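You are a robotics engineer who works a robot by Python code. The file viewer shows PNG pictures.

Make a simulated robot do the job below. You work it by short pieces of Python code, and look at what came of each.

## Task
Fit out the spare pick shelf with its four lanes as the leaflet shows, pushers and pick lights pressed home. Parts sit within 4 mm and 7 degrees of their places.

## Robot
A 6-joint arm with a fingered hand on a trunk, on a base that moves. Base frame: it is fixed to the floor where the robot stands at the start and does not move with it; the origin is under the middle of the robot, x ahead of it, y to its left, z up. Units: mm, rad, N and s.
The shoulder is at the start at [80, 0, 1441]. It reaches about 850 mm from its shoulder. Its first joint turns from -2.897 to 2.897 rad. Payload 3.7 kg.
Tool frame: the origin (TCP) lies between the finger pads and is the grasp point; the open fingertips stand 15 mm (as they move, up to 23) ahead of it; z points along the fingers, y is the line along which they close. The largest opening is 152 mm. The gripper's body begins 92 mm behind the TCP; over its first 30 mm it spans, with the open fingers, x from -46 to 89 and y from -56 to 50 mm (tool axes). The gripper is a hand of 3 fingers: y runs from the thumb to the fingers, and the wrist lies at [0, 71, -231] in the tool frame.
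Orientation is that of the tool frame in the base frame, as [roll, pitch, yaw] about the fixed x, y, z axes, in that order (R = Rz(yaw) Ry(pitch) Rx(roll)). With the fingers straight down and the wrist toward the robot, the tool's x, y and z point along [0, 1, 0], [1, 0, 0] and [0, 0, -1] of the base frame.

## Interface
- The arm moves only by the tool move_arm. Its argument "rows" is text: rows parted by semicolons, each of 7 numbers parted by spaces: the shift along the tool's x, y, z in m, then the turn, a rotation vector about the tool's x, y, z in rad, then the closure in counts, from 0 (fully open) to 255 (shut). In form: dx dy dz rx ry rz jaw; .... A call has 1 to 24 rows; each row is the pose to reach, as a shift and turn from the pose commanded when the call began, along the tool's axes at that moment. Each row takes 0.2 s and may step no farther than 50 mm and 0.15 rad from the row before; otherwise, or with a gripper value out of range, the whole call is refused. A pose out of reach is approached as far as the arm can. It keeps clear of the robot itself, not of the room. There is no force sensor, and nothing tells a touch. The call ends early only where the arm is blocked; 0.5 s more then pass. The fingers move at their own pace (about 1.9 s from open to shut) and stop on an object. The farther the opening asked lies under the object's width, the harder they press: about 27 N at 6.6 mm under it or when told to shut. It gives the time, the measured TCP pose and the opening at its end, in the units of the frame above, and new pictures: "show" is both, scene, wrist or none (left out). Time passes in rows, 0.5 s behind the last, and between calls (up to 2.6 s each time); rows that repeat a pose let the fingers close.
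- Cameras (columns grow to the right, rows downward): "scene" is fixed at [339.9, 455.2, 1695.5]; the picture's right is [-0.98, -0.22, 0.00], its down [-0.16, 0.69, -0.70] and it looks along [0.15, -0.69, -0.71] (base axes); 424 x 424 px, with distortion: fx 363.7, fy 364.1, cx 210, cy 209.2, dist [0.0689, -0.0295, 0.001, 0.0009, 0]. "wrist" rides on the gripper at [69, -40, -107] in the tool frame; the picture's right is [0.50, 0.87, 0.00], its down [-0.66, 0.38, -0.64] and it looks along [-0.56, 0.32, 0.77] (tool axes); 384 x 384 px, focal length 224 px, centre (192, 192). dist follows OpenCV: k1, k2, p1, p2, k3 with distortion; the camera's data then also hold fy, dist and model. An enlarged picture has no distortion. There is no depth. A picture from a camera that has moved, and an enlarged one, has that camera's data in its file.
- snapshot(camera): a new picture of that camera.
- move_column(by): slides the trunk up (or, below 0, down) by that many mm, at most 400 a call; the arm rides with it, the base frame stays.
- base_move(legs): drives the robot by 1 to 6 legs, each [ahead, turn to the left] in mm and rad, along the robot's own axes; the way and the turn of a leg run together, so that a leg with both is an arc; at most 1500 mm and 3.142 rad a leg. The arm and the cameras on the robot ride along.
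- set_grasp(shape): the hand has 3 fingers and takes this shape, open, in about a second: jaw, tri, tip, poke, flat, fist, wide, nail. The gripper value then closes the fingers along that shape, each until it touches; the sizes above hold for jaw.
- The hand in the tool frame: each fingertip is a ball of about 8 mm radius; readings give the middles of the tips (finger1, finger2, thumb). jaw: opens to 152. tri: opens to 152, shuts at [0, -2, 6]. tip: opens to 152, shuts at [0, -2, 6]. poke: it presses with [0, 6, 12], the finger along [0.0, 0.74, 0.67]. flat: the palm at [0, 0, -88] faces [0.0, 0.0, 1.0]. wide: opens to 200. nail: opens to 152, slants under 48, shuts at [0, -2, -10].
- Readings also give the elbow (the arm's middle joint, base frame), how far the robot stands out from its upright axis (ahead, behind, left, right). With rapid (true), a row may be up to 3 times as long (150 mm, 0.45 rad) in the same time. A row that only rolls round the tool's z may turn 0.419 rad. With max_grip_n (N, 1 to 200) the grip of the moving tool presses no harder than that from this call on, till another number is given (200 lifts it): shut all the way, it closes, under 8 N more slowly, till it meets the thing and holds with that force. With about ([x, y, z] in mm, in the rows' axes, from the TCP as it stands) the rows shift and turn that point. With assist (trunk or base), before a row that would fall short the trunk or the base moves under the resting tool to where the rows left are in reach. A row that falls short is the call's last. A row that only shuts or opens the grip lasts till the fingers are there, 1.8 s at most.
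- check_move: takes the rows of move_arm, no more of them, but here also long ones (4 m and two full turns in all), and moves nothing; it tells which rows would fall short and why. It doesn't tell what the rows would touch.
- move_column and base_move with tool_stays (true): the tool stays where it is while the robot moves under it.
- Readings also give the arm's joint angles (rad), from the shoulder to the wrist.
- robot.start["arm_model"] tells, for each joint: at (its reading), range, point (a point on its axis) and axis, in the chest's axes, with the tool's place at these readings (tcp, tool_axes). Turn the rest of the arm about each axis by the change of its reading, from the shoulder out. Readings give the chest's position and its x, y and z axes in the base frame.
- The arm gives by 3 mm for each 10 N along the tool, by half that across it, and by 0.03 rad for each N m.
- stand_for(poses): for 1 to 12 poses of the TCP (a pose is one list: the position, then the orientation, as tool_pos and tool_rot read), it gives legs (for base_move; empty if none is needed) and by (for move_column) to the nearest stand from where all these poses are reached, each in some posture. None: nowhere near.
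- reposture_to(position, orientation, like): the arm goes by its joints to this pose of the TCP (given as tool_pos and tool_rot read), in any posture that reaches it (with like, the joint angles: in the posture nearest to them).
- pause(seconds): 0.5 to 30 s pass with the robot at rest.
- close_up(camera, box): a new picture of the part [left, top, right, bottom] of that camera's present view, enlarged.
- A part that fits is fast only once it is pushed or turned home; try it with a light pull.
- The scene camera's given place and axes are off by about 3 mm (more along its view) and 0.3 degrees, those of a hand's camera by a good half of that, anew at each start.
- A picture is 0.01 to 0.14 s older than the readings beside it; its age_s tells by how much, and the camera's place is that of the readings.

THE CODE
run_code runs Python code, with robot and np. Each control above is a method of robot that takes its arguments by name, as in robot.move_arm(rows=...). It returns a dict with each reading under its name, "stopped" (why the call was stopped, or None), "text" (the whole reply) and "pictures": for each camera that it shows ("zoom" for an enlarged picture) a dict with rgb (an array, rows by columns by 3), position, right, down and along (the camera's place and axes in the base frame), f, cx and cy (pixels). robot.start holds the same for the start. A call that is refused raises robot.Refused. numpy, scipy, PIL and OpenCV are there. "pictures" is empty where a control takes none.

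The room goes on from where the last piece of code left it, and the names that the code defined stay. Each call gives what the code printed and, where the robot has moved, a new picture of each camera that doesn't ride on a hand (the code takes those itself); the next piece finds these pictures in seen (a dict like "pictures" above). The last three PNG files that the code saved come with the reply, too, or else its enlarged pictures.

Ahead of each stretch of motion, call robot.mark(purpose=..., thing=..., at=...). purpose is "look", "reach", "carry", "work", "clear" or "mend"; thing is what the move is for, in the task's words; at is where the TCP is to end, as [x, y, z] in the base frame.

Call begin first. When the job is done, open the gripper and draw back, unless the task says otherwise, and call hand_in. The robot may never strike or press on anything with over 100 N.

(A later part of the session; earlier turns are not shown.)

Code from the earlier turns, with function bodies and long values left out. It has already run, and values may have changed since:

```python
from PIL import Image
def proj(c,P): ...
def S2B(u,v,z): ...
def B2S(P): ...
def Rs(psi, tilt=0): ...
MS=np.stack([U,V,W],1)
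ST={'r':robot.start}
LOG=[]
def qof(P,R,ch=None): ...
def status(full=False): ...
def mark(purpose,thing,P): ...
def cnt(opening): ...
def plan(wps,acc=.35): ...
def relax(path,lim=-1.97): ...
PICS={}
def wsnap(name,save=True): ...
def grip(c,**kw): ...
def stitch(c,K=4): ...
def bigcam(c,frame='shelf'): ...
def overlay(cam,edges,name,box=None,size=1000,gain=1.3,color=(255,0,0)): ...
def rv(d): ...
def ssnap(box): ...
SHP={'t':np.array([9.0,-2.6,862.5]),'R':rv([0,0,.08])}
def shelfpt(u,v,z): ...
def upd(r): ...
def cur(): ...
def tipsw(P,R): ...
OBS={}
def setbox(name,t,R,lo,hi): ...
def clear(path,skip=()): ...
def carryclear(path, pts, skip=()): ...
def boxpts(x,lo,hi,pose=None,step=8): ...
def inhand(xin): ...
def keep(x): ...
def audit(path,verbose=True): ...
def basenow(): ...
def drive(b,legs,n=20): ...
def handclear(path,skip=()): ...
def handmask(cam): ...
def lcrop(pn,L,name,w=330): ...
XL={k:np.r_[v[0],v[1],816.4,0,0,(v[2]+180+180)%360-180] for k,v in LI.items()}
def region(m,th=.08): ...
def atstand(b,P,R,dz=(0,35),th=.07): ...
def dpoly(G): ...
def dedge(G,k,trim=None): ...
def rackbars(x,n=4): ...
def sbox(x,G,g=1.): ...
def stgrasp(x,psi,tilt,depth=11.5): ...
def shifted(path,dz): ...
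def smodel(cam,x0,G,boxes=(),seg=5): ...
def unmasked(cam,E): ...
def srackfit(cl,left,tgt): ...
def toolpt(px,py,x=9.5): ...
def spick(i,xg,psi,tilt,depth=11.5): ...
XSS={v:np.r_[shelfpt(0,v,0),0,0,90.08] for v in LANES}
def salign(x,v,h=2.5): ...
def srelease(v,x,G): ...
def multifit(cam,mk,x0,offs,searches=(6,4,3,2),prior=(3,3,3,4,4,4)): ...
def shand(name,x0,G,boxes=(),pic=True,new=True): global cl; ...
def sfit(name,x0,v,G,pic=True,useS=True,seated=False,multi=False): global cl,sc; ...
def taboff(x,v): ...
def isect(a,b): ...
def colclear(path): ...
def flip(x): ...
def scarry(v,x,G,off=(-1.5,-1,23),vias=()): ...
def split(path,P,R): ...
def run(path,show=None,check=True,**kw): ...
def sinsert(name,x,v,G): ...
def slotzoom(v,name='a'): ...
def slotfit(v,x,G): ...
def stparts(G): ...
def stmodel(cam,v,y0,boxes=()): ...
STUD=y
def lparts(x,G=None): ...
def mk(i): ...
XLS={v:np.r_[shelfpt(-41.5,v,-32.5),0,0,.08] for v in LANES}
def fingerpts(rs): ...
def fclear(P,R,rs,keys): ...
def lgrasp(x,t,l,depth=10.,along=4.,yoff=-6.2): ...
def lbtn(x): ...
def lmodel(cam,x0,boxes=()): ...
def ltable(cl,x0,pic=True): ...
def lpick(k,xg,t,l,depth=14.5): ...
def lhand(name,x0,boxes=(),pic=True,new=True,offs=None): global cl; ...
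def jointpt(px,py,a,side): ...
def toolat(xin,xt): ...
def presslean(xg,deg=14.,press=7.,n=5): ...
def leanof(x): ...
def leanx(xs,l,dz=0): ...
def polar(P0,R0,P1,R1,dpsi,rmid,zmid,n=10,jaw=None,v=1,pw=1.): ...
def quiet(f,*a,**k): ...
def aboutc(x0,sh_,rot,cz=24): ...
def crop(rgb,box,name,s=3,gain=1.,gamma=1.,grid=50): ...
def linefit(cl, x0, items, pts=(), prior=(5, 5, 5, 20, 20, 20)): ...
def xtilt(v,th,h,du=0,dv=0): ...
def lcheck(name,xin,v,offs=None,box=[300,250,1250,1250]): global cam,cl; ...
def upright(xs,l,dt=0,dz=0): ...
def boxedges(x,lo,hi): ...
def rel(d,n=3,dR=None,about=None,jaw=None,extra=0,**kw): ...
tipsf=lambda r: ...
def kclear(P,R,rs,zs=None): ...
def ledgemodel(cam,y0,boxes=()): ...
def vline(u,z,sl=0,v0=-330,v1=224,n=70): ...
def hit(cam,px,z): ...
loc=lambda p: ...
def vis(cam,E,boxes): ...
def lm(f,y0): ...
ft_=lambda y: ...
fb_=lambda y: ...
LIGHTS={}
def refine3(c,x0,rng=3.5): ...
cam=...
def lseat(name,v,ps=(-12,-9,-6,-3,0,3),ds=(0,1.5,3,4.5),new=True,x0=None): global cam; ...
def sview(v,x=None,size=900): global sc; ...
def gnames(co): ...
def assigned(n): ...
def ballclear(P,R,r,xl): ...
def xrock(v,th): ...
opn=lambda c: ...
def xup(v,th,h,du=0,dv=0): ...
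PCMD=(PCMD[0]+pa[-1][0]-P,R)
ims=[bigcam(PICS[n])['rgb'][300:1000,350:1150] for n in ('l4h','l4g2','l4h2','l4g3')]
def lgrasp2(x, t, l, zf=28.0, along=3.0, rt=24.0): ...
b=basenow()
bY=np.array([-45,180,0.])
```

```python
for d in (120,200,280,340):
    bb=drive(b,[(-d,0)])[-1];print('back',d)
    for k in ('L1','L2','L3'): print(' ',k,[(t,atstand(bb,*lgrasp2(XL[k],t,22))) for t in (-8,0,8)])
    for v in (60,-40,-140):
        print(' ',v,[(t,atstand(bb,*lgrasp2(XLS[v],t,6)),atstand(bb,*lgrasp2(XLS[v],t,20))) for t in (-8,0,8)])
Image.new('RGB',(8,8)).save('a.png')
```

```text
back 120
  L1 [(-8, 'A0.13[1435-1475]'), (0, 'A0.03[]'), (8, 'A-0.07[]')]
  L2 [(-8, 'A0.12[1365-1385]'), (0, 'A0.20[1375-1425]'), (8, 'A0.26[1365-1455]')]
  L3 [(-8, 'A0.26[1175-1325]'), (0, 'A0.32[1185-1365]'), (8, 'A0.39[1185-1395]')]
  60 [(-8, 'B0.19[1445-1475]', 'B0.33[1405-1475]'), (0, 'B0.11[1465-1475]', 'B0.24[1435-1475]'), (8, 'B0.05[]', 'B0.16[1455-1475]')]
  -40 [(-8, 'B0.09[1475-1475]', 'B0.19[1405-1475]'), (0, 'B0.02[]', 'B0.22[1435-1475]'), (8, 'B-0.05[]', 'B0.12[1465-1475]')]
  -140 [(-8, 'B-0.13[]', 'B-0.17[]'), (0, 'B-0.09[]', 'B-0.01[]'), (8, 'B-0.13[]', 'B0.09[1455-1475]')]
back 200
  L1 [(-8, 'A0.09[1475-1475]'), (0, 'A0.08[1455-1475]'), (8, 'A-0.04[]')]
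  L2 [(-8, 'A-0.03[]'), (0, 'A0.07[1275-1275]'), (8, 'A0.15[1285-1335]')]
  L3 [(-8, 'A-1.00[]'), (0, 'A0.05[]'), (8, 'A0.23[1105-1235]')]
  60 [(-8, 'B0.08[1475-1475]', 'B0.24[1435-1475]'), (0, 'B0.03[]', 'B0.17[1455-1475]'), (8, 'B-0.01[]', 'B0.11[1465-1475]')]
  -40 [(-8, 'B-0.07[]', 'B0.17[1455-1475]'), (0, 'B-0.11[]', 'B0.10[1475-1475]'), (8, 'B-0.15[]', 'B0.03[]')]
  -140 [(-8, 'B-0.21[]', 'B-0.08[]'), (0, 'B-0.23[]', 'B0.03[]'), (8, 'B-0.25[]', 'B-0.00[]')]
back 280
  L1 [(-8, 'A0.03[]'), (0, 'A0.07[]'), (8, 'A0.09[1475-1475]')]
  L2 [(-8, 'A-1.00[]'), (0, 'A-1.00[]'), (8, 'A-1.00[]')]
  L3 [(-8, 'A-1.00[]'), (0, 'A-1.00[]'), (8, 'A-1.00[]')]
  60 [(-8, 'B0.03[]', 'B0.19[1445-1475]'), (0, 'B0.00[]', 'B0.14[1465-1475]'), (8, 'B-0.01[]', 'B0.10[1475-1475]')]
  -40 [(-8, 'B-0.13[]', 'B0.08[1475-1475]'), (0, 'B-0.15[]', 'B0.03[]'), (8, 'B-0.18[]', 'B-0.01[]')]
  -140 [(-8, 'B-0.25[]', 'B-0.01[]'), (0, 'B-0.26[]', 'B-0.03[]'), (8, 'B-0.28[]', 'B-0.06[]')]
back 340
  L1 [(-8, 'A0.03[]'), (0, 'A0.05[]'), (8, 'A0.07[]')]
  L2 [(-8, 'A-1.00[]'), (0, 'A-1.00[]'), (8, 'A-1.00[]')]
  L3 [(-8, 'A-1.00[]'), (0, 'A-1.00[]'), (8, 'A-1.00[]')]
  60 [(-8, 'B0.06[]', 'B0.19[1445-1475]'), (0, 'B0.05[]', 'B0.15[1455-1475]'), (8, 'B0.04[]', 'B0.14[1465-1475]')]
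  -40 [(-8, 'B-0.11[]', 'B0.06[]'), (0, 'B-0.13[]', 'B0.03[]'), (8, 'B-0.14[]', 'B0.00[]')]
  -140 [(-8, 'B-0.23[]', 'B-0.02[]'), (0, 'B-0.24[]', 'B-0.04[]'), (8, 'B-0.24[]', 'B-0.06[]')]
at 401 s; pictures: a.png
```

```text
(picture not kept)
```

```python
LIGHTS[160]=XLS[160].copy();setbox('li160',XLS[160][:3],rv(XLS[160][3:]),(-12,-35,0),(11,35,32))
P,R=cur();Pn=P+[0,0,-.3]
print(kclear(Pn,R,(39,39,39)),(Pn+tipsf(39)@R.T-XLS[160][:3]).round(1),(Pn+tipsf(35)@R.T-XLS[160][:3]).round(1))
Pg,Rg=lgrasp2(XL['L3'],0,22);print(Pg,qof(Pg,Rg).round(2),qof(P,R).round(2),qof(Pg+[0,0,45],Rg).round(2))
print(((Pg+tipsf(31)@Rg.T-XL['L3'][:3])@rv(XL['L3'][3:])).round(1));handclear([(Pg,Rg,cnt(46))],skip=('L3',))
Ph=Pg-Rg[:,2]*20+[0,0,22]
best=[]
for via in ((250,-30,1000),(300,-100,1000),(330,-200,1000),(280,-60,1020)):
  for kw in (dict(ss=(0,.42,.58,1),wr=(.1,.95)),dict(ss=(0,.45,.55,1),wr=(.2,.97)),dict(ss=(0,.42,.58,1),wr=(.05,.85))):
    wps=[dict(P=P+[-6,0,72],b=35,v=.8),dict(P=Ph+[0,0,45],R=Rg,mode='spin',via=(via,Rs(90)),kw=kw,arc=8,b=35),dict(P=Ph,v=.6)]
    path=relax(plan(wps),-1.96);ok=quiet(audit,path);mc=quiet(clear,path[3:]);cm=quiet(colclear,path)
    print(via,kw,ok,len(path),mc,round(cm),'max lean %.0f'%max(np.degrees(np.arccos(-r[2,2])) for p,r,j in path),'zmax %.0f'%max(p[2] for p,r,j in path))
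Image.new('RGB',(8,8)).save('a.png')
```

```text
{160: 8.8, 'rail': 8.9} [[ 21.6  36.3  44.3]
 [ 22.9 -31.2  44.9]
 [-31.    1.3  20.4]] [[ 19.9  32.8  43.5]
 [ 21.  -27.8  44. ]
 [-27.3   1.4  22. ]]
[ 360.82377197 -446.60104121  844.97503   ] [ 0.56  0.37  0.    1.39 -0.17 -1.49 -2.59] [-1.81  0.33  0.    1.55  0.28 -1.83  1.84] [ 0.56  0.38  0.    1.53 -0.16 -1.65 -2.62]
[[ 21.4  29.8  27.9]
 [ 21.4 -23.8  27.9]
 [-21.7   3.   10.5]]
hand clearance [('table', (2, 0, 10)), ('nextshelf', (109, 0, 18)), ('L2', (122, 0, 7)), ('roomwall', (173, 0, 17))]
(250, -30, 1000) {'ss': (0, 0.42, 0.58, 1), 'wr': (0.1, 0.95)} True 48 -11 188 max lean 67 zmax 1083
(250, -30, 1000) {'ss': (0, 0.45, 0.55, 1), 'wr': (0.2, 0.97)} True 47 -11 188 max lean 67 zmax 1083
(250, -30, 1000) {'ss': (0, 0.42, 0.58, 1), 'wr': (0.05, 0.85)} True 49 -11 188 max lean 67 zmax 1083
(300, -100, 1000) {'ss': (0, 0.42, 0.58, 1), 'wr': (0.1, 0.95)} True 48 -11 188 max lean 68 zmax 1087
(300, -100, 1000) {'ss': (0, 0.45, 0.55, 1), 'wr': (0.2, 0.97)} True 47 -11 188 max lean 68 zmax 1086
(300, -100, 1000) {'ss': (0, 0.42, 0.58, 1), 'wr': (0.05, 0.85)} True 48 -10 188 max lean 68 zmax 1086
(330, -200, 1000) {'ss': (0, 0.42, 0.58, 1), 'wr': (0.1, 0.95)} True 48 -9 188 max lean 70 zmax 1092
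(330, -200, 1000) {'ss': (0, 0.45, 0.55, 1), 'wr': (0.2, 0.97)} True 48 -9 188 max lean 70 zmax 1092
(330, -200, 1000) {'ss': (0, 0.42, 0.58, 1), 'wr': (0.05, 0.85)} True 48 -5 188 max lean 70 zmax 1092
(280, -60, 1020) {'ss': (0, 0.42, 0.58, 1), 'wr': (0.1, 0.95)} True 48 -11 188 max lean 71 zmax 1117
(280, -60, 1020) {'ss': (0, 0.45, 0.55, 1), 'wr': (0.2, 0.97)} True 48 -10 188 max lean 71 zmax 1116
(280, -60, 1020) {'ss': (0, 0.42, 0.58, 1), 'wr': (0.05, 0.85)} True 49 -11 188 max lean 71 zmax 1116
at 401 s; pictures: a.png
```

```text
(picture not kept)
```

```python
def report(path,i0=3,skip=()):
    ok=audit(path);mc=clear(path[i0:],skip);cm=colclear(path);print('max lean %.0f'%max(np.degrees(np.arccos(-r[2,2])) for p,r,j in path),'zmax %.0f'%max(p[2] for p,r,j in path));return ok,mc,cm
P1=P+[-4,0,78];P2=Ph+[0,0,50]
for rm,zm in ((340,985),(380,985),(400,990)):
    wps=[dict(P=P1,b=40,v=.8)]+polar(P1,R,P2,Rg,114,rm,zm,n=8)+[dict(P=Ph,v=.6)]
    path=relax(plan(wps),-1.96);report(path)
print(np.array([p[0] for p in path]).round(0).tolist())
Image.new('RGB',(8,8)).save('a.png')
```

```text
rows 24 min margin 0.05 at 2 elbow min 1.49 body 48 at 1 max dq 0.34 zmin 881 end q [ 0.57  0.4   0.    1.49 -0.16 -1.62 -2.62]
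clearance [('L3', (18, 20, 10)), ('pu-40', (24, 7, 12)), ('pu60', (33, 6, 10)), ('dv120', (38, 0, 5))]
hand to column 160
max lean 57 zmax 985
rows 25 min margin 0.05 at 17 elbow min 1.49 body 48 at 1 max dq 0.32 zmin 881 end q [ 0.57  0.4   0.    1.49 -0.16 -1.62 -2.62]
clearance [('leaflet', (18, 12, 5)), ('L3', (18, 21, 10)), ('pu-40', (22, 7, 12)), ('pu60', (29, 6, 11))]
hand to column 167
max lean 57 zmax 985
rows 26 min margin 0.05 at 4 elbow min 1.49 body 48 at 1 max dq 0.30 zmin 881 end q [ 0.57  0.4   0.    1.49 -0.16 -1.62 -2.62]
clearance [('leaflet', (3, 13, 5)), ('L3', (18, 22, 10)), ('pu60', (33, 6, 11)), ('pu-40', (38, 7, 12))]
hand to column 170
max lean 58 zmax 990
[[-31.0, 159.0, 881.0], [-33.0, 159.0, 904.0], [-28.0, 160.0, 939.0], [7.0, 160.0, 958.0], [52.0, 160.0, 965.0], [96.0, 154.0, 972.0], [139.0, 142.0, 977.0], [182.0, 128.0, 981.0], [222.0, 107.0, 985.0], [260.0, 82.0, 987.0], [295.0, 53.0, 989.0], [325.0, 20.0, 990.0], [353.0, -15.0, 990.0], [376.0, -55.0, 988.0], [395.0, -96.0, 986.0], [409.0, -139.0, 983.0], [416.0, -183.0, 979.0], [421.0, -228.0, 975.0], [419.0, -272.0, 969.0], [414.0, -317.0, 962.0], [403.0, -360.0, 955.0], [386.0, -401.0, 946.0], [370.0, -438.0, 938.0], [364.0, -453.0, 916.0], [364.0, -453.0, 893.0], [364.0, -453.0, 886.0]]
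at 401 s; pictures: a.png
```

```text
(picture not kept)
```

```python
P,R=cur();mark('clear','pick light',P+[0,0,70])
rel([0,0,-2.2],2,jaw=cnt(54),extra=1)
tp=np.array(ST['r']['fingertips']);print(((P+tp@R.T-XLS[160][:3])).round(1))
assert np.hypot(tp[:,0],tp[:,1]).min()>26
upd(robot.move_column(by=70.));status()
x=lseat('l4k',160,ps=(-3,0,3),ds=(0,1.5,3));ST.pop('pose')
P,R=cur();Pg,Rg=lgrasp2(XL['L3'],0,20,28.5);Ph=Pg-Rg[:,2]*15+[0,0,26];P2=Ph+[0,0,50]
wps=polar(P,R,P2,Rg,114,350,982,n=8,jaw=cnt(45))+[dict(P=Ph,v=.6)]
path=relax(plan(wps),-1.96);ok,mc,cm=report(path,0)
assert ok and mc>12 and cm>30
mark('reach','pick light',Pg);run(path);status()
c=wsnap('l3h',False);stitch(c);cl=handmask(bigcam(c));xg=ltable(cl,XL['L3']);print(xg.round(2))
```

```text
t 402.5 stopped None | P [-31.4 157.1 873.6] psi 1.41 rx -24.61 tilt 0.43 | open 53.0 q [-1.81, 0.318, 0.0, 1.564, 0.272, -1.826, 1.838]
   S [  22. -232. 1379.] h -1.5 tips [[30.0, 16.4, 5.7], [-31.4, 17.8, 5.6], [-0.8, -35.2, 5.8]]
chest tilt [-0.   0.1]
[[ 18.3  32.5  44.5]
 [ 20.7 -28.9  45.7]
 [-28.    0.6  23.3]]
t 403.9 stopped None | P [-31.2 156.8 943.1] psi 1.41 rx -24.61 tilt 0.43 | open 54.1 q [-1.81, 0.316, 0.0, 1.562, 0.272, -1.822, 1.838]
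   S [  20. -233. 1449.] h -1.5 tips [[30.8, 17.6, 5.5], [-31.4, 17.8, 5.6], [-0.8, -35.2, 5.8]]
fit [ 0.69 -2.33  1.17 -0.11  0.13 -0.02] sd [0.05 0.13 0.05 0.03 0.02 0.02] n [228] mad [0.2]
scores [7.98, 7.98, 7.98, 7.98] [-32.63 157.18 830.46   0.19  -0.91   0.25]
moved in its own frame [ 0.09 -0.16  0.46] [ 0.19 -0.91  0.17]
scores [7.98] [-32.6  157.16 830.36   0.19  -0.86   0.25]
moved in its own frame [ 0.03 -0.02 -0.1 ] [ 0.    0.04 -0.01]
TCP [-31.86 159.1  941.93] light - seat [ 0.12 -0.18  0.36  0.19 -0.86  0.17] lean in hand 23.9
[[20.2, 33.4, 113.3], [21.5, -28.8, 113.9], [-27.4, 0.9, 92.0]]
rows 23 min margin 0.05 at 11 elbow min 1.29 body 54 at 0 max dq 0.31 zmin 886 end q [ 0.56  0.36  0.    1.29 -0.19 -1.35 -2.56]
clearance [('L3', (17, 22, 10)), ('pu-40', (24, 8, 11)), ('pu60', (25, 7, 10)), ('dv120', (25, 3, 10))]
hand to column 200
max lean 45 zmax 981
t 410.5 stopped None | P [ 366.2 -448.8  885.6] psi 114.25 rx -20.14 tilt 0.06 | open 43.7 q [0.55, 0.365, 0.0, 1.274, -0.19, -1.347, -2.555]
   S [  20. -234. 1449.] h -1.5 tips [[26.2, 15.2, 6.4], [-26.2, 14.7, 5.7], [-0.1, -30.3, 6.4]]
fit [ 364.28 -445.03  817.21  114.1 ] sd [0.03 0.08 0.1  0.07] n [71] mad [0.08]
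[ 364.28 -445.03  817.21    0.      0.    114.1 ]
at 410 s; pictures: scene, a.png
```

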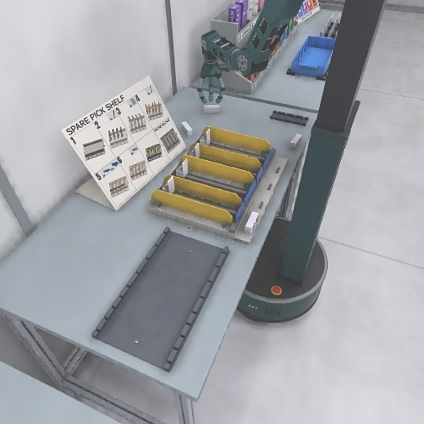

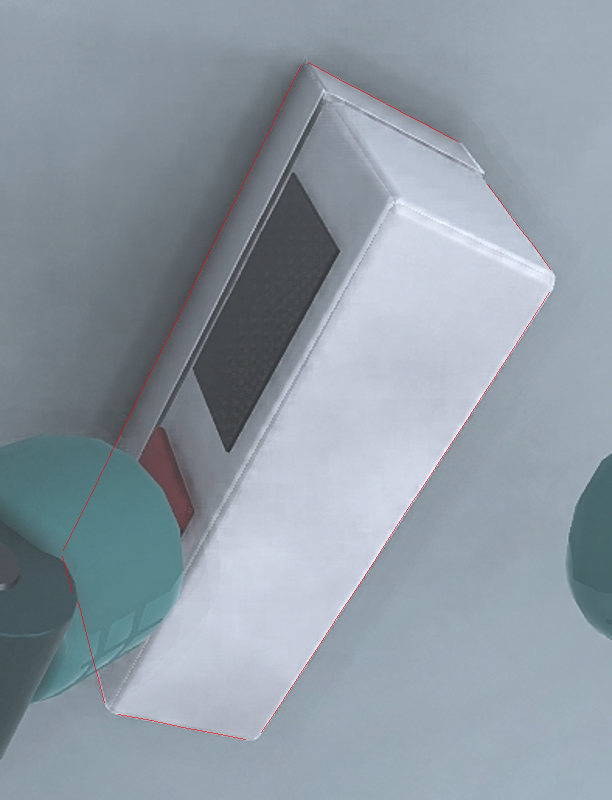

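```python
def lgrasp3(x,t,l,zf=30.,along=3.,r=33.4,xf_=23.3):
    R=rv(x[3:6])@rv([0,-l,0])@Rs(0,t);pf=x[:3]+rv(x[3:6])@[xf_,along,zf];return pf-R@[0,r/2,6.],R
def lpick2(k,xg,t,l,zf=30.,force=14,along=3.):
    Pg,Rg=lgrasp3(xg,t,l,zf,along);print(((Pg+tipsf(33.4)@Rg.T-Rg[:,2]-xg[:3])@rv(xg[3:])).round(1).tolist())
    wps=[dict(P=Pg+[0,0,27],R=Rg,b=10,v=.5,jaw=cnt(51)),dict(P=Pg,v=.35)]
    pa=plan(wps);assert audit(pa) and qof(Pg,Rg)[3]>.6 and handclear(pa,skip=('table',k))>4
    mark('reach','pick light',Pg);OBS.pop(k);run(pa);status();print('chest tilt',(MS.T@np.array(ST['r']['chest axes'])[2]*1000)[:2].round(1))
    print(((tipsw(Pg,Rg)-xg[:3])@rv(xg[3:])).round(1).tolist())
    grip(cnt(14),max_grip_n=force)
def lgot(name,x0,ps=(-20,-16,-12,-8,-4,0,4),As=(-6,-4,-2,0,2)):
    offs=[aboutc(x0,np.array([a,b_,d]),[0,p,w],20)-x0 for a in As for b_ in (-1.5,0,1.5) for d in (-1.5,0,1.5,3) for p in ps for w in (-2,0,2)]
    x=lhand(name,x0,offs=offs,pic=False);x=lhand(name,x,new=False,offs=[np.zeros(6)])
    print('lean in hand',leanof(x),((tipsw(*cur())-x[:3])@rv(x[3:])).round(1).tolist());return x
lpick2('L3',xg,0,20)
x=lgot('l3g',xg);print((x-xg).round(1))
```

```text
[[23.3, 31.9, 30.0], [23.3, -25.9, 30.0], [-23.8, 3.0, 12.9]]
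rows 4 min margin 0.45 at 0 elbow min 1.16 body 208 at 1 max dq 0.07 zmin 847 end q [ 0.54  0.35  0.    1.16 -0.2  -1.22 -2.51]
hand clearance [('nextshelf', (112, 0, 18)), ('L2', (116, 3, 7)), ('roomwall', (174, 0, 17)), ('post', (180, 0, 15))]
t 411.9 stopped None | P [ 358.5 -440.   847. ] psi 114.23 rx -20.03 tilt 0.00 | open 50.7 q [0.543, 0.344, 0.0, 1.159, -0.202, -1.213, -2.52]
   S [  20. -233. 1449.] h -1.5 tips [[30.1, 16.8, 6.0], [-29.0, 17.0, 5.4], [0.1, -33.2, 6.1]]
chest tilt [-0.2  0.2]
[[23.4, 33.1, 30.0], [23.3, -26.0, 30.7], [-23.6, 3.1, 12.8]]
t 413.2 stopped None | P [ 358.7 -440.4  846.7] psi 114.23 rx -20.03 tilt 0.00 | open 30.3 q [0.543, 0.346, 0.0, 1.155, -0.201, -1.213, -2.52]
   S [  20. -234. 1449.] h -1.5 tips [[15.0, 8.2, 3.2], [-14.3, 7.8, 3.3], [0.4, -24.8, 6.9]]
scores [3.19, 3.15, 3.11, 3.04] [ 366.16 -436.72  818.01   -0.49  -22.89  110.76]
moved in its own frame [ 6.81 -5.1   0.81] [-16.54 -10.23  -2.08]
scores [2.76] [ 366.44 -436.34  817.01   -2.24  -22.02  110.62]
moved in its own frame [ 0.06 -0.1  -1.1 ] [-0.23  1.64  0.04]
lean in hand 11.2 [[12.2, 14.9, 33.6], [12.4, -13.2, 25.0], [-19.1, 3.1, 19.5]]
[  2.2   8.7  -0.2  -2.2 -22.   -3.5]
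at 413 s; pictures: scene, a.png
```

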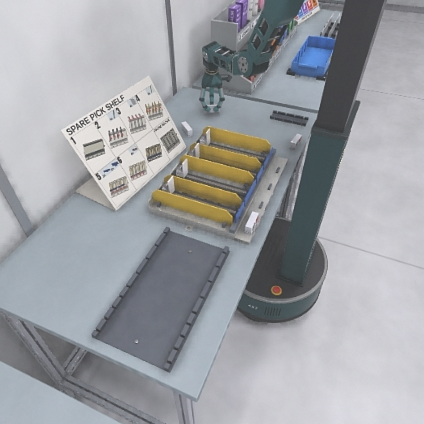

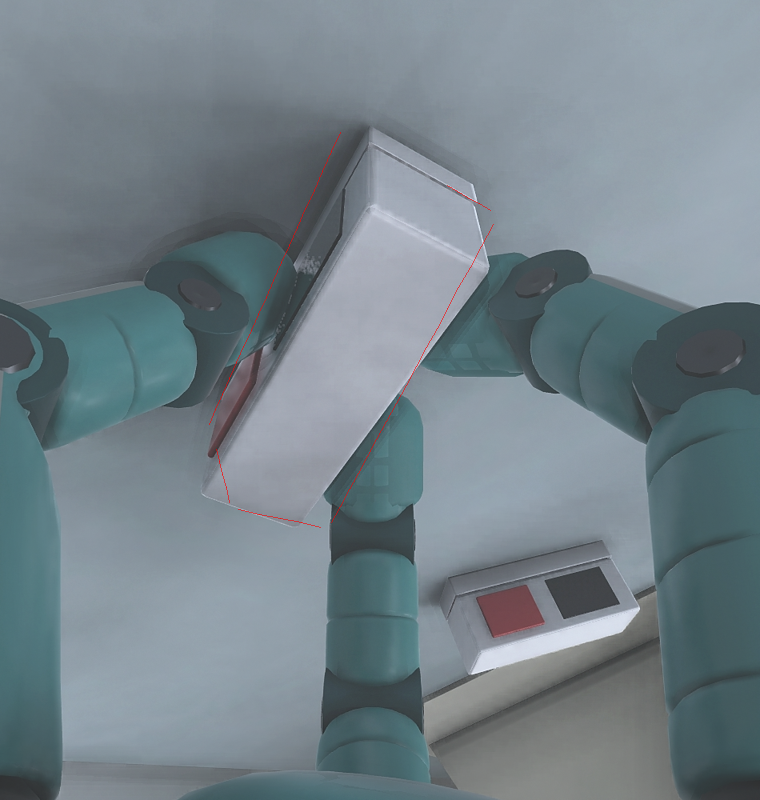

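```python
def offabout(x0,sh_,rot,cz=20):
    y=aboutc(x0,np.array(sh_,float),rot,cz);return np.r_[y[:3]-x0[:3],rv(x0[3:])@np.array(rot,float)]
def lgot(name,x0,ps=(-24,-20,-16,-12,-8,-4,0),As=(-6,-4.5,-3,-1.5,0,1.5),ds=(0,1.5,3,4.5),new=True):
    offs=[offabout(x0,[a,b_,d],[0,p,w]) for a in As for b_ in (-1.5,0,1.5) for d in ds for p in ps for w in (-2,0,2)]
    x=lhand(name,x0,offs=offs,pic=False,new=new);x=lhand(name,x,new=False,offs=[np.zeros(6)])
    print('lean in hand',leanof(x),((tipsw(*cur())-x[:3])@rv(x[3:])).round(1).tolist());return x
x=lgot('l3g',xg,new=False)
```

```text
scores [4.79, 4.78, 4.26, 3.78] [ 361.06 -438.93  821.94   20.05  -12.47  113.63]
moved in its own frame [6.88 0.45 4.74] [  0.37 -19.87   0.86]
scores [6.33] [ 361.05 -438.91  821.93   20.03  -12.45  113.67]
moved in its own frame [ 0.01 -0.   -0.02] [0.01 0.02 0.04]
lean in hand 0.2 [[16.5, 17.7, 20.1], [15.7, -11.6, 20.3], [-16.7, 3.4, 16.4]]
at 413 s; pictures: a.png
```

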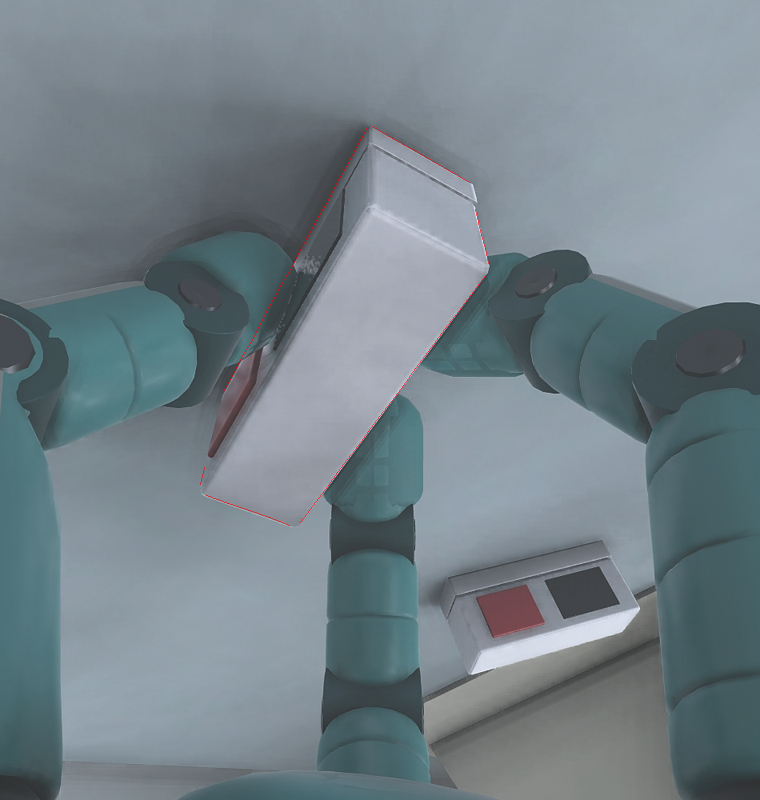

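```python
xin=keep(x);tp=np.array(ST['r']['fingertips']);rs=np.hypot(tp[:,0],tp[:,1])
def kclear2(P,R,rs,disc=True):
    F=fingerpts(rs)
    if not disc: F=F[F[:,3]>0]
    S_=P+F[:,:3]@R.T;o={}
    for v,hw in ((160,35.),(60,55.),(-40,35.),(-140,55.)):
        l=S_-XSS[v][:3];a=np.abs(l[:,1]);d=np.c_[-1.5-l[:,0],a-hw,l[:,2]-31]
        dd=np.linalg.norm(np.maximum(d,0),axis=1)+np.minimum(d.max(1),0)
        dd=np.maximum(dd,((a-hw)+(l[:,2]-31)+5)/np.sqrt(2));o[v]=round(float((dd-F[:,3]).min()),1)
    l=S_-SHP['t'];d=np.c_[-7.5-l[:,0],l[:,2]];o['rail']=round(float((np.linalg.norm(np.maximum(d,0),axis=1)+np.minimum(d.max(1),0)-F[:,3]).min()),1)
    return {k:a for k,a in o.items() if a<7}
for n in ('l4b','l4c','l4d','l4f'):
    c=PICS[n];t_=np.array(c['tips']);r__=np.hypot(t_[:,0],t_[:,1]);print(n,kclear2(*c['pose'],r__),kclear2(*c['pose'],r__,False))
for v in (-40,60):
  for th in (0,3,5,7,10):
    Pt,Rt=toolat(xin,xup(v,-th,11*np.sin(np.radians(th))));print(v,th,Pt.round(1),kclear2(Pt,Rt,rs),kclear2(Pt,Rt,rs,False))
ims=[]
for n in ('l4b','l4d','l4e'):
    cm=bigcam(PICS[n]);E=[]
    for v,L in ((60,55),(160,35)):
        for s_ in (-1,1):
            pts=[XSS[v][:3]+[s_*1.5,a,z] for a,z in ((L,0),(L,26),(L-5,31),(-L+5,31),(-L,26),(-L,0))];E+=list(zip(pts,pts[1:]))
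    q=proj(cm,np.array([XSS[60][:3]+[0,58,22]]))[0].astype(int)
    overlay(cm,E,'a',box=[q[0]-130,q[1]-200,q[0]+170,q[1]+150],size=560,gain=1.6);ims.append(np.array(Image.open('a.png')))
Image.fromarray(np.hstack(ims)).save('a.png')
```

```text
l4b {160: 4.8, 60: -3.1, 'rail': 4.1} {160: 6.4, 60: 0.8}
l4c {160: 6.2, 60: -1.8, 'rail': 3.3} {160: 6.7, 60: 2.1, 'rail': 6.8}
l4d {160: 4.9, 60: -2.4, 'rail': 2.5} {160: 5.4, 60: 1.5, 'rail': 5.9}
l4f {160: 2.5, 'rail': 2.8} {160: 5.4, 'rail': 2.8}
-40 0 [-24.4 -39.8 853.4] {60: -4.2, -40: -1.2, -140: -1.4, 'rail': -0.2} {60: -4.2, -40: -1.2, -140: -1.4, 'rail': 2.7}
-40 3 [-25.6 -39.8 854.4] {60: -0.9, -40: 1.3, -140: 2.0, 'rail': 1.6} {60: -0.6, -40: 2.1, -140: 2.0, 'rail': 5.1}
-40 5 [-26.4 -39.8 855. ] {60: 0.1, -40: 3.1, -140: 4.5, 'rail': 3.5} {60: 2.0, -40: 4.5, -140: 4.5, 'rail': 6.7}
-40 7 [-27.3 -39.8 855.6] {60: 1.3, -40: 5.0, -140: 5.8, 'rail': 5.3} {60: 4.7}
-40 10 [-28.6 -39.8 856.4] {60: 4.5} {}
60 0 [-24.5  60.2 853.4] {60: -5.5, 'rail': -0.1} {60: -4.1, 'rail': 2.9}
60 3 [-25.7  60.2 854.4] {60: -2.6, 'rail': 1.8} {60: -0.4, 'rail': 5.3}
60 5 [-26.6  60.2 855. ] {60: -0.6, 'rail': 3.6} {60: 2.2, 'rail': 6.8}
60 7 [-27.4  60.2 855.6] {60: 1.5, 'rail': 5.4} {60: 4.8}
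60 10 [-28.7  60.2 856.4] {60: 4.7} {}
at 413 s; pictures: a.png
```

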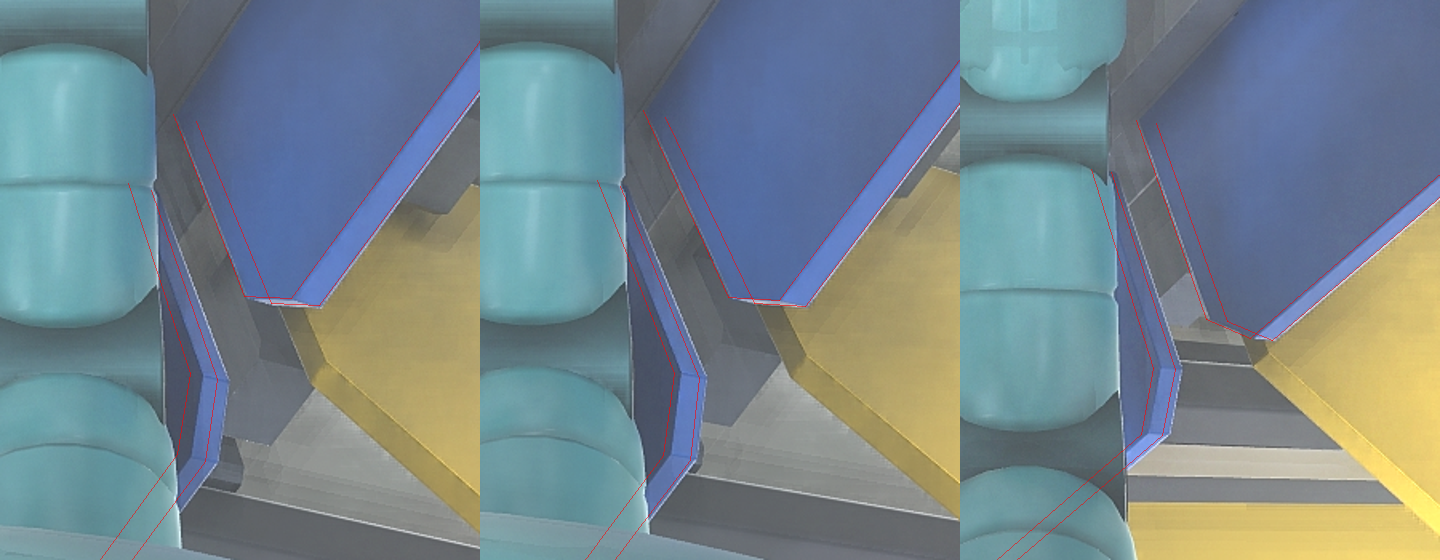

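```python
P,R=cur();LP=boxpts(x,(-12,-35,0),(11,35,32));Pt,Rt=toolat(xin,xup(-40,-3.5,0.7))
def lcarry(P,R,Pt,Rt,dpsi,rm,zm,up1=80,up2=105,hov=22,n=8,pw=1.,lim=-1.96,d1=(0,0),d2=(-3,0)):
    P1=P+[*d1,up1];P2=Pt+[*d2,up2]
    wps=[dict(P=P1,b=40,v=.8)]+polar(P1,R,P2,Rt,dpsi,rm,zm,n=n,pw=pw)+[dict(P=Pt+[-1,0,hov],v=.55)]
    return relax(plan(wps),lim)
for rm,zm in ((300,990),(340,990),(370,990)):
    path=lcarry(P,R,Pt,Rt,-114,rm,zm);report(path,2);carryclear(path[2:],LP,skip=('table',))
print([(p.round(0).tolist(),round(float(np.degrees(np.arccos(-r[2,2]))))) for p,r,j in path])
Image.new('RGB',(8,8)).save('a.png')
```

```text
rows 24 min margin 0.05 at 9 elbow min 1.20 body 25 at 14 max dq 0.36 zmin 855 end q [-1.55 -0.3   0.    2.    0.64 -1.7   1.62]
clearance [('sp-40', (12, 21, 1)), ('rail', (13, 21, 0)), ('dv0', (14, 21, 2)), ('dv-80', (14, 21, 7))]
hand to column 63
max lean 45 zmax 991
carried [('pu-40', (20, 9)), ('ledge', (22, 21)), ('rail', (24, 20)), ('shelf', (25, 21))]
rows 25 min margin 0.05 at 10 elbow min 1.20 body 47 at 15 max dq 0.34 zmin 855 end q [-1.55 -0.3   0.    2.    0.64 -1.7   1.62]
clearance [('sp-40', (12, 22, 1)), ('rail', (13, 22, 0)), ('dv0', (14, 22, 2)), ('dv-80', (14, 22, 7))]
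hand to column 63
max lean 47 zmax 991
carried [('leaflet', (8, 6)), ('ledge', (22, 22)), ('rail', (24, 21)), ('shelf', (25, 22))]
rows 26 min margin 0.05 at 8 elbow min 1.20 body 63 at 16 max dq 0.32 zmin 855 end q [-1.55 -0.3   0.    2.    0.64 -1.7   1.62]
clearance [('leaflet', (3, 6, 5)), ('sp-40', (12, 23, 1)), ('rail', (13, 23, 0)), ('dv0', (14, 23, 2))]
hand to column 63
max lean 47 zmax 991
carried [('leaflet', (0, 7)), ('ledge', (22, 23)), ('rail', (24, 22)), ('shelf', (25, 23))]
[([359.0, -440.0, 855.0], 20), ([359.0, -440.0, 878.0], 20), ([361.0, -435.0, 913.0], 20), ([376.0, -405.0, 935.0], 19), ([396.0, -365.0, 944.0], 19), ([411.0, -322.0, 953.0], 18), ([416.0, -278.0, 960.0], 17), ([419.0, -233.0, 967.0], 16), ([413.0, -188.0, 973.0], 17), ([401.0, -144.0, 978.0], 23), ([384.0, -102.0, 983.0], 29), ([359.0, -64.0, 986.0], 35), ([330.0, -29.0, 989.0], 41), ([295.0, -0.0, 990.0], 45), ([256.0, 23.0, 991.0], 47), ([213.0, 40.0, 990.0], 45), ([168.0, 47.0, 989.0], 40), ([123.0, 48.0, 986.0], 33), ([79.0, 38.0, 981.0], 25), ([37.0, 20.0, 976.0], 17), ([2.0, -8.0, 968.0], 9), ([-20.0, -31.0, 954.0], 4), ([-27.0, -39.0, 932.0], 4), ([-28.0, -40.0, 907.0], 4), ([-27.0, -40.0, 884.0], 4), ([-27.0, -40.0, 877.0], 4)]
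at 413 s; pictures: a.png
```

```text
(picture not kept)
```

```python
path=lcarry(P,R,Pt,Rt,-114,310,995,d1=(-6,4));ok,mc,cm=report(path,2);cc=carryclear(path[2:],LP,skip=('table',))
assert ok and mc>10 and cc>15
mark('carry','pick light',Pt);run(path);status()
def lhover(name,v,xin):
    global cam
    c=wsnap(name,False);stitch(c);x0=inhand(xin);cam=refine3(c,x0);ST['pose']=c['pose'];x0=inhand(xin)
    x=lgot(name,x0,ps=(-9,-6,-3,0,3),As=(-4.5,-3,-1.5,0,1.5),ds=(-3,-1.5,0,1.5),new=False)
    print('TCP',cur()[0].round(2),'light - seat',(x-XLS[v]).round(2),'vs. held before',(x-x0).round(2));return x
x=lhover('l3a',-40,xin)
overlay(cam,list(cam['E'])+lmodel(cam,x)(x),'b',box=[150,100,1400,1400],size=1000,gain=1.1)
```

```text
rows 24 min margin 0.05 at 9 elbow min 1.20 body 29 at 14 max dq 0.35 zmin 855 end q [-1.55 -0.3   0.    2.    0.64 -1.7   1.62]
clearance [('sp-40', (12, 21, 1)), ('rail', (13, 21, 0)), ('dv0', (14, 21, 2)), ('dv-80', (14, 21, 7))]
hand to column 63
max lean 47 zmax 996
carried [('ledge', (22, 21)), ('rail', (24, 20)), ('shelf', (25, 21)), ('pu-40', (26, 9))]
t 421.5 stopped None | P [-27.1 -41.  875.3] psi 359.54 rx -3.70 tilt 0.46 | open 29.3 q [-1.557, -0.309, 0.0, 2.002, 0.639, -1.695, 1.621]
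   S [  20. -234. 1449.] h -1.5 tips [[15.0, 8.2, 3.2], [-14.3, 7.8, 3.3], [-0.5, -25.1, 6.4]]
fit [-1.28 -3.42 -0.1   0.14  0.23  0.07] sd [0.03 0.06 0.03 0.02 0.03 0.01] n [300] mad [0.21]
scores [7.78, 7.75, 7.55, 7.02] [-32.18 -40.33 851.35  -0.31  -3.93   0.08]
moved in its own frame [ 0.12  0.19 -0.18] [-0.15 -0.19 -0.08]
scores [7.71] [-32.21 -40.33 851.35  -0.27  -3.87   0.  ]
moved in its own frame [-0.04  0.   -0.01] [ 0.04  0.06 -0.08]
lean in hand 0.1 [[16.4, 17.5, 20.3], [15.7, -11.8, 20.4], [-17.1, 2.3, 17.2]]
TCP [-25.78 -37.61 875.4 ] light - seat [ 0.23  2.32 21.35 -0.27 -3.87 -0.08] vs. held before [ 0.1   0.19 -0.18 -0.1  -0.13 -0.16]
at 421 s; pictures: scene, a.png, b.png
```

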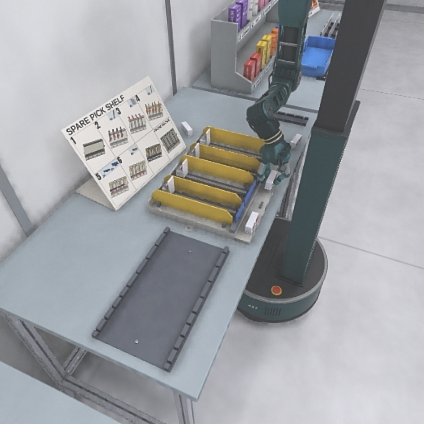

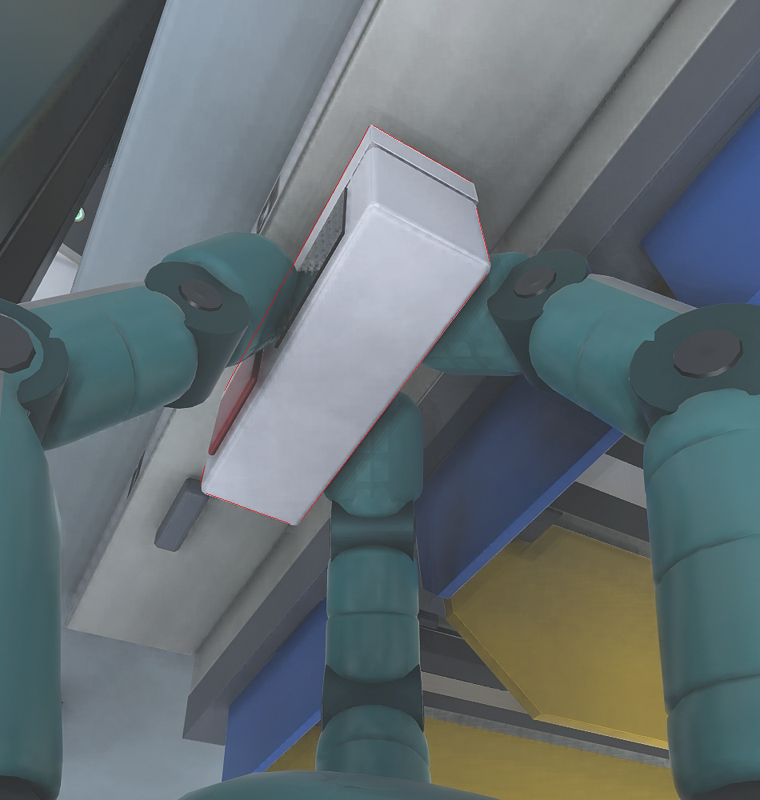

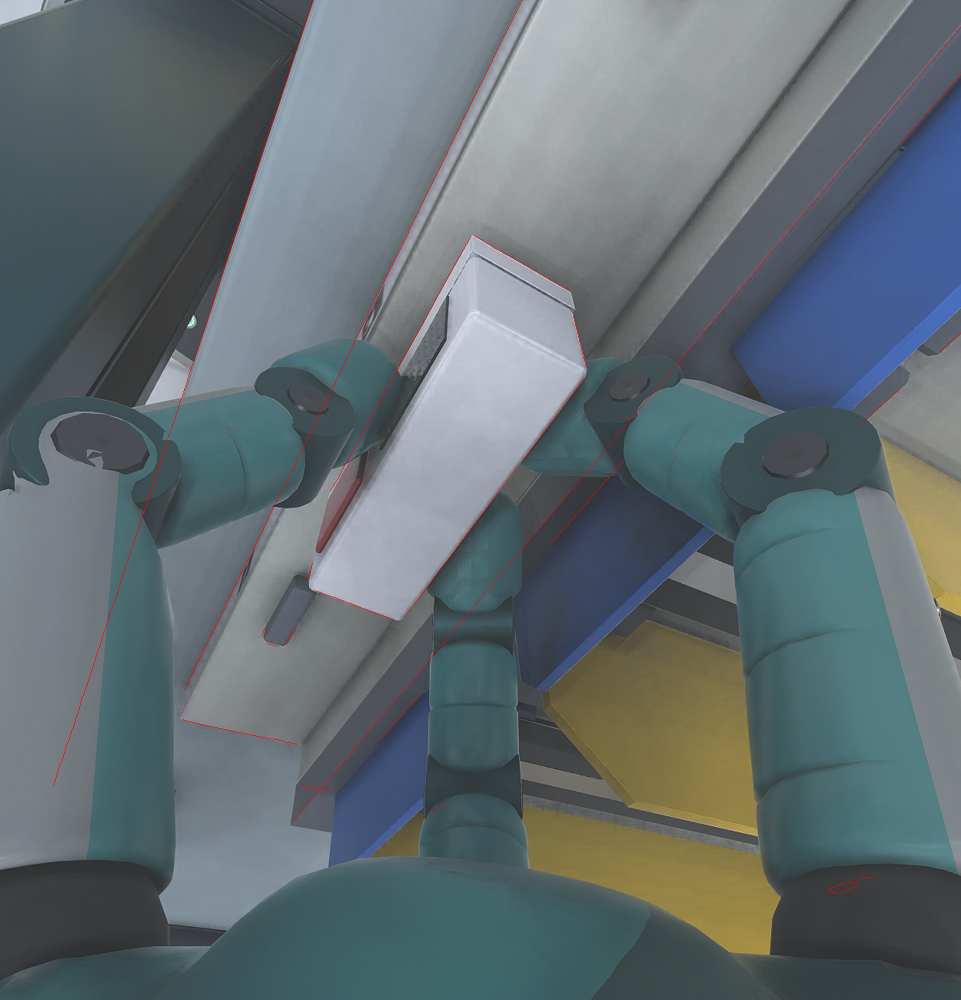

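```python
q=proj(dict(robot.start['pictures']['scene']),S2B(*(XLS[-40][:3]+[0,30,10])))[0];h=28;sc=ssnap([int(q[0])-h,int(q[1])-h,int(q[0])+h,int(q[1])+h])
E=boxedges(x,(-11,-35,0),(11,35,32))+list(stmodel(sc,60,STUD)(STUD))+boxedges(XLS[60],(-4,-15,7.4),(4,15,7.5))
overlay(sc,E,'s',box=[0,0,sc['rgb'].shape[1],sc['rgb'].shape[0]],size=1000,gain=1.1)
def stopedges(vs=(160,60,-40,-140)):
    E=[]
    for v in vs:
        L=35 if v in (160,-40) else 55
        for s_ in (-1,1):
            pts=[XSS[v][:3]+[s_*1.5,a,z] for a,z in ((L,0),(L,26),(L-5,31),(-L+5,31),(-L,26),(-L,0))];E+=list(zip(pts,pts[1:]))
    return E
E=stopedges((60,-40,-140))+boxedges(XLS[-140],(-4,-15,0),(4,15,7.5))
for v in (0,-80): E+=[(shelfpt(30,v+s_,47.5),shelfpt(200,v+s_,47.5)) for s_ in (-1.5,1.5)]
overlay(cam,E,'a',box=[420,400,1400,1380],size=1200,gain=1.4)
```

```text
at 421 s; pictures: s.png, a.png
```

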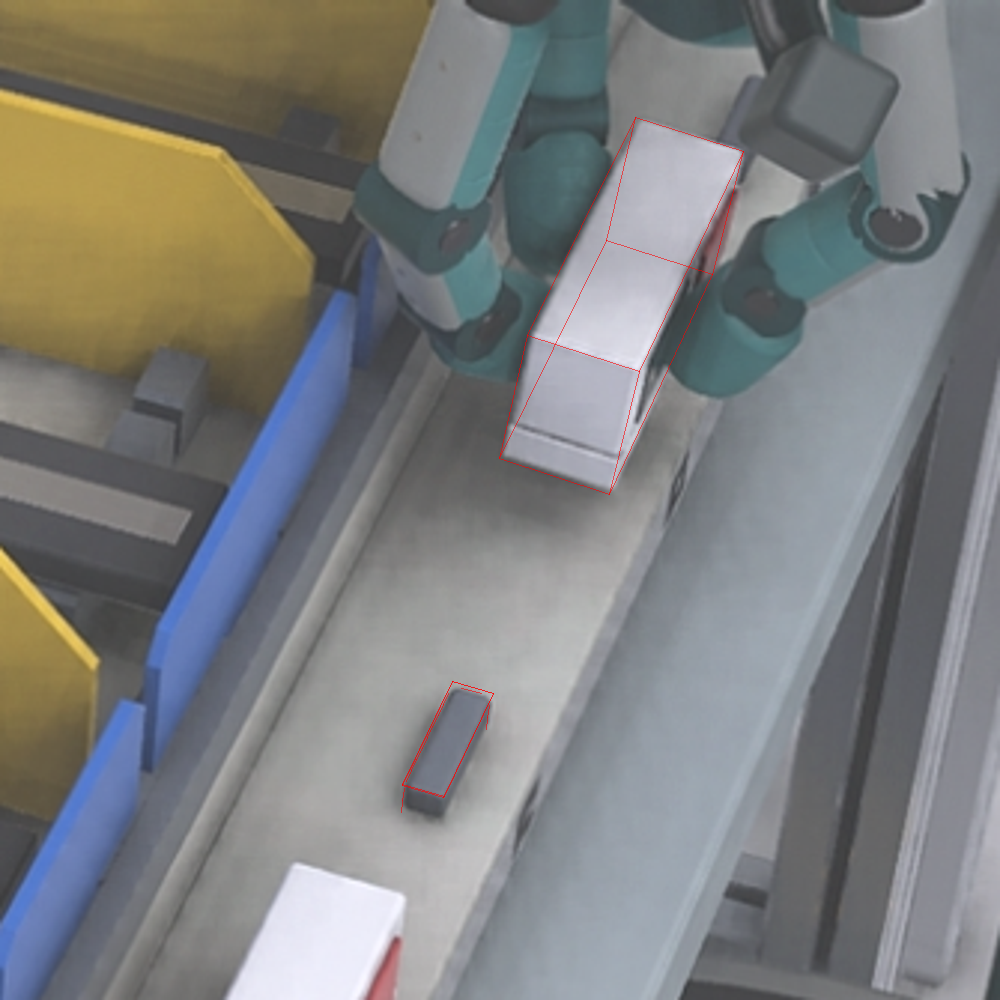

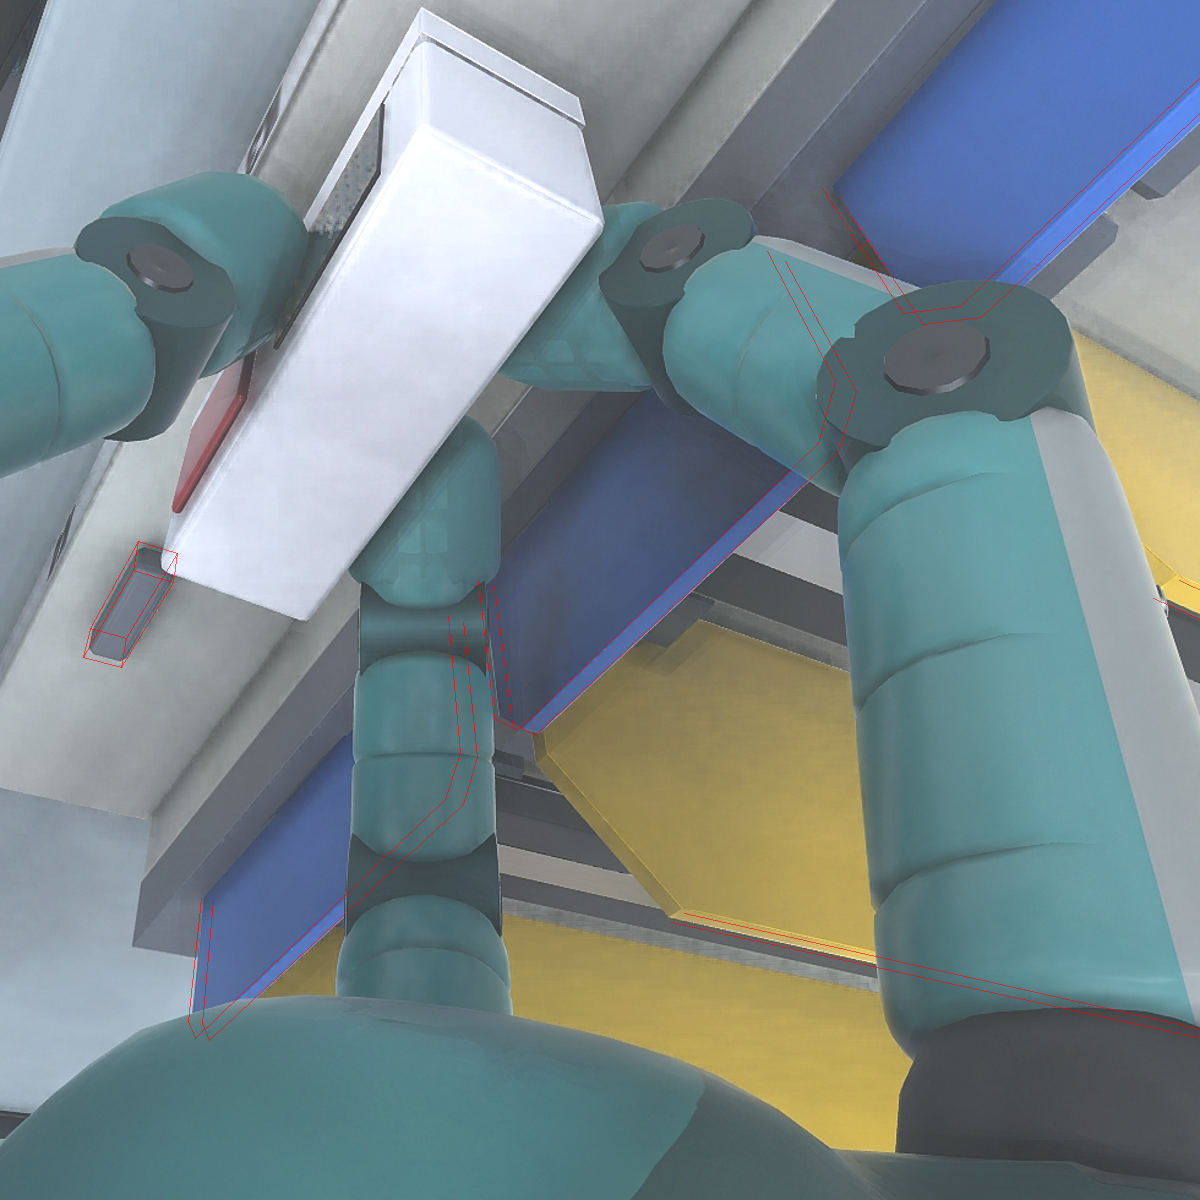

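```python
def ctilt(): return (MS.T@np.array(ST['r']['chest axes'])[2]*1000)[:2].round(1)
def linsert(v,xin,th,dv=0,du=0,h1=3.8):
    global PCMD
    wps=[]
    for h,vv,b_ in ((11,.3,3),(8.2,.1,.5),(h1,.07,0)):
        Pt,Rt=toolat(xin,xup(v,-th,h,du-(.2 if h>7 else 0),dv));wps.append(dict(P=Pt,R=Rt,v=vv,b=b_))
    pa=plan(wps);assert audit(pa);mark('carry','pick light',Pt);run(pa);status();PCMD=(Pt,Rt);print('chest tilt',ctilt())
xin=keep(x);linsert(-40,xin,3.5,dv=.35)
x=lhover('l3b',-40,xin);print('lag',(cur()[0]-PCMD[0]).round(1))
```

```text
rows 4 min margin 0.33 at 0 elbow min 1.93 body 82 at 3 max dq 0.02 zmin 858 end q [-1.54 -0.3   0.    1.93  0.64 -1.65  1.57]
t 422.8 stopped None | P [-26.5 -42.6 860. ] psi 359.46 rx -3.59 tilt 0.06 | open 29.3 q [-1.555, -0.318, 0.0, 1.946, 0.637, -1.635, 1.58]
   S [  23. -232. 1449.] h -1.5 tips [[15.0, 8.2, 3.2], [-14.3, 7.8, 3.3], [-0.5, -25.1, 6.4]]
chest tilt [ 0.4 -0.2]
fit [-0.87 -2.46  0.93  0.03 -0.07  0.07] sd [0.07 0.05 0.06 0.02 0.09 0.01] n [262] mad [0.18]
scores [7.48, 7.34, 6.66, 6.08] [-32.22 -42.59 835.26   0.75  -3.54  -0.25]
moved in its own frame [-0.01  0.1   0.22] [ 0.5  -0.07 -0.19]
scores [7.95] [-32.2  -42.63 835.21   0.67  -3.47  -0.22]
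moved in its own frame [ 0.01 -0.04 -0.05] [-0.08  0.07  0.03]
lean in hand 0.0 [[16.3, 17.6, 20.0], [15.7, -11.7, 20.3], [-17.1, 2.4, 16.9]]
TCP [-25.59 -40.19 859.07] light - seat [ 0.24  0.03  5.21  0.67 -3.47 -0.3 ] vs. held before [-0.01  0.06  0.17  0.42 -0.   -0.15]
lag [ 0.3 -0.5  1.2]
at 423 s; pictures: scene, a.png
```

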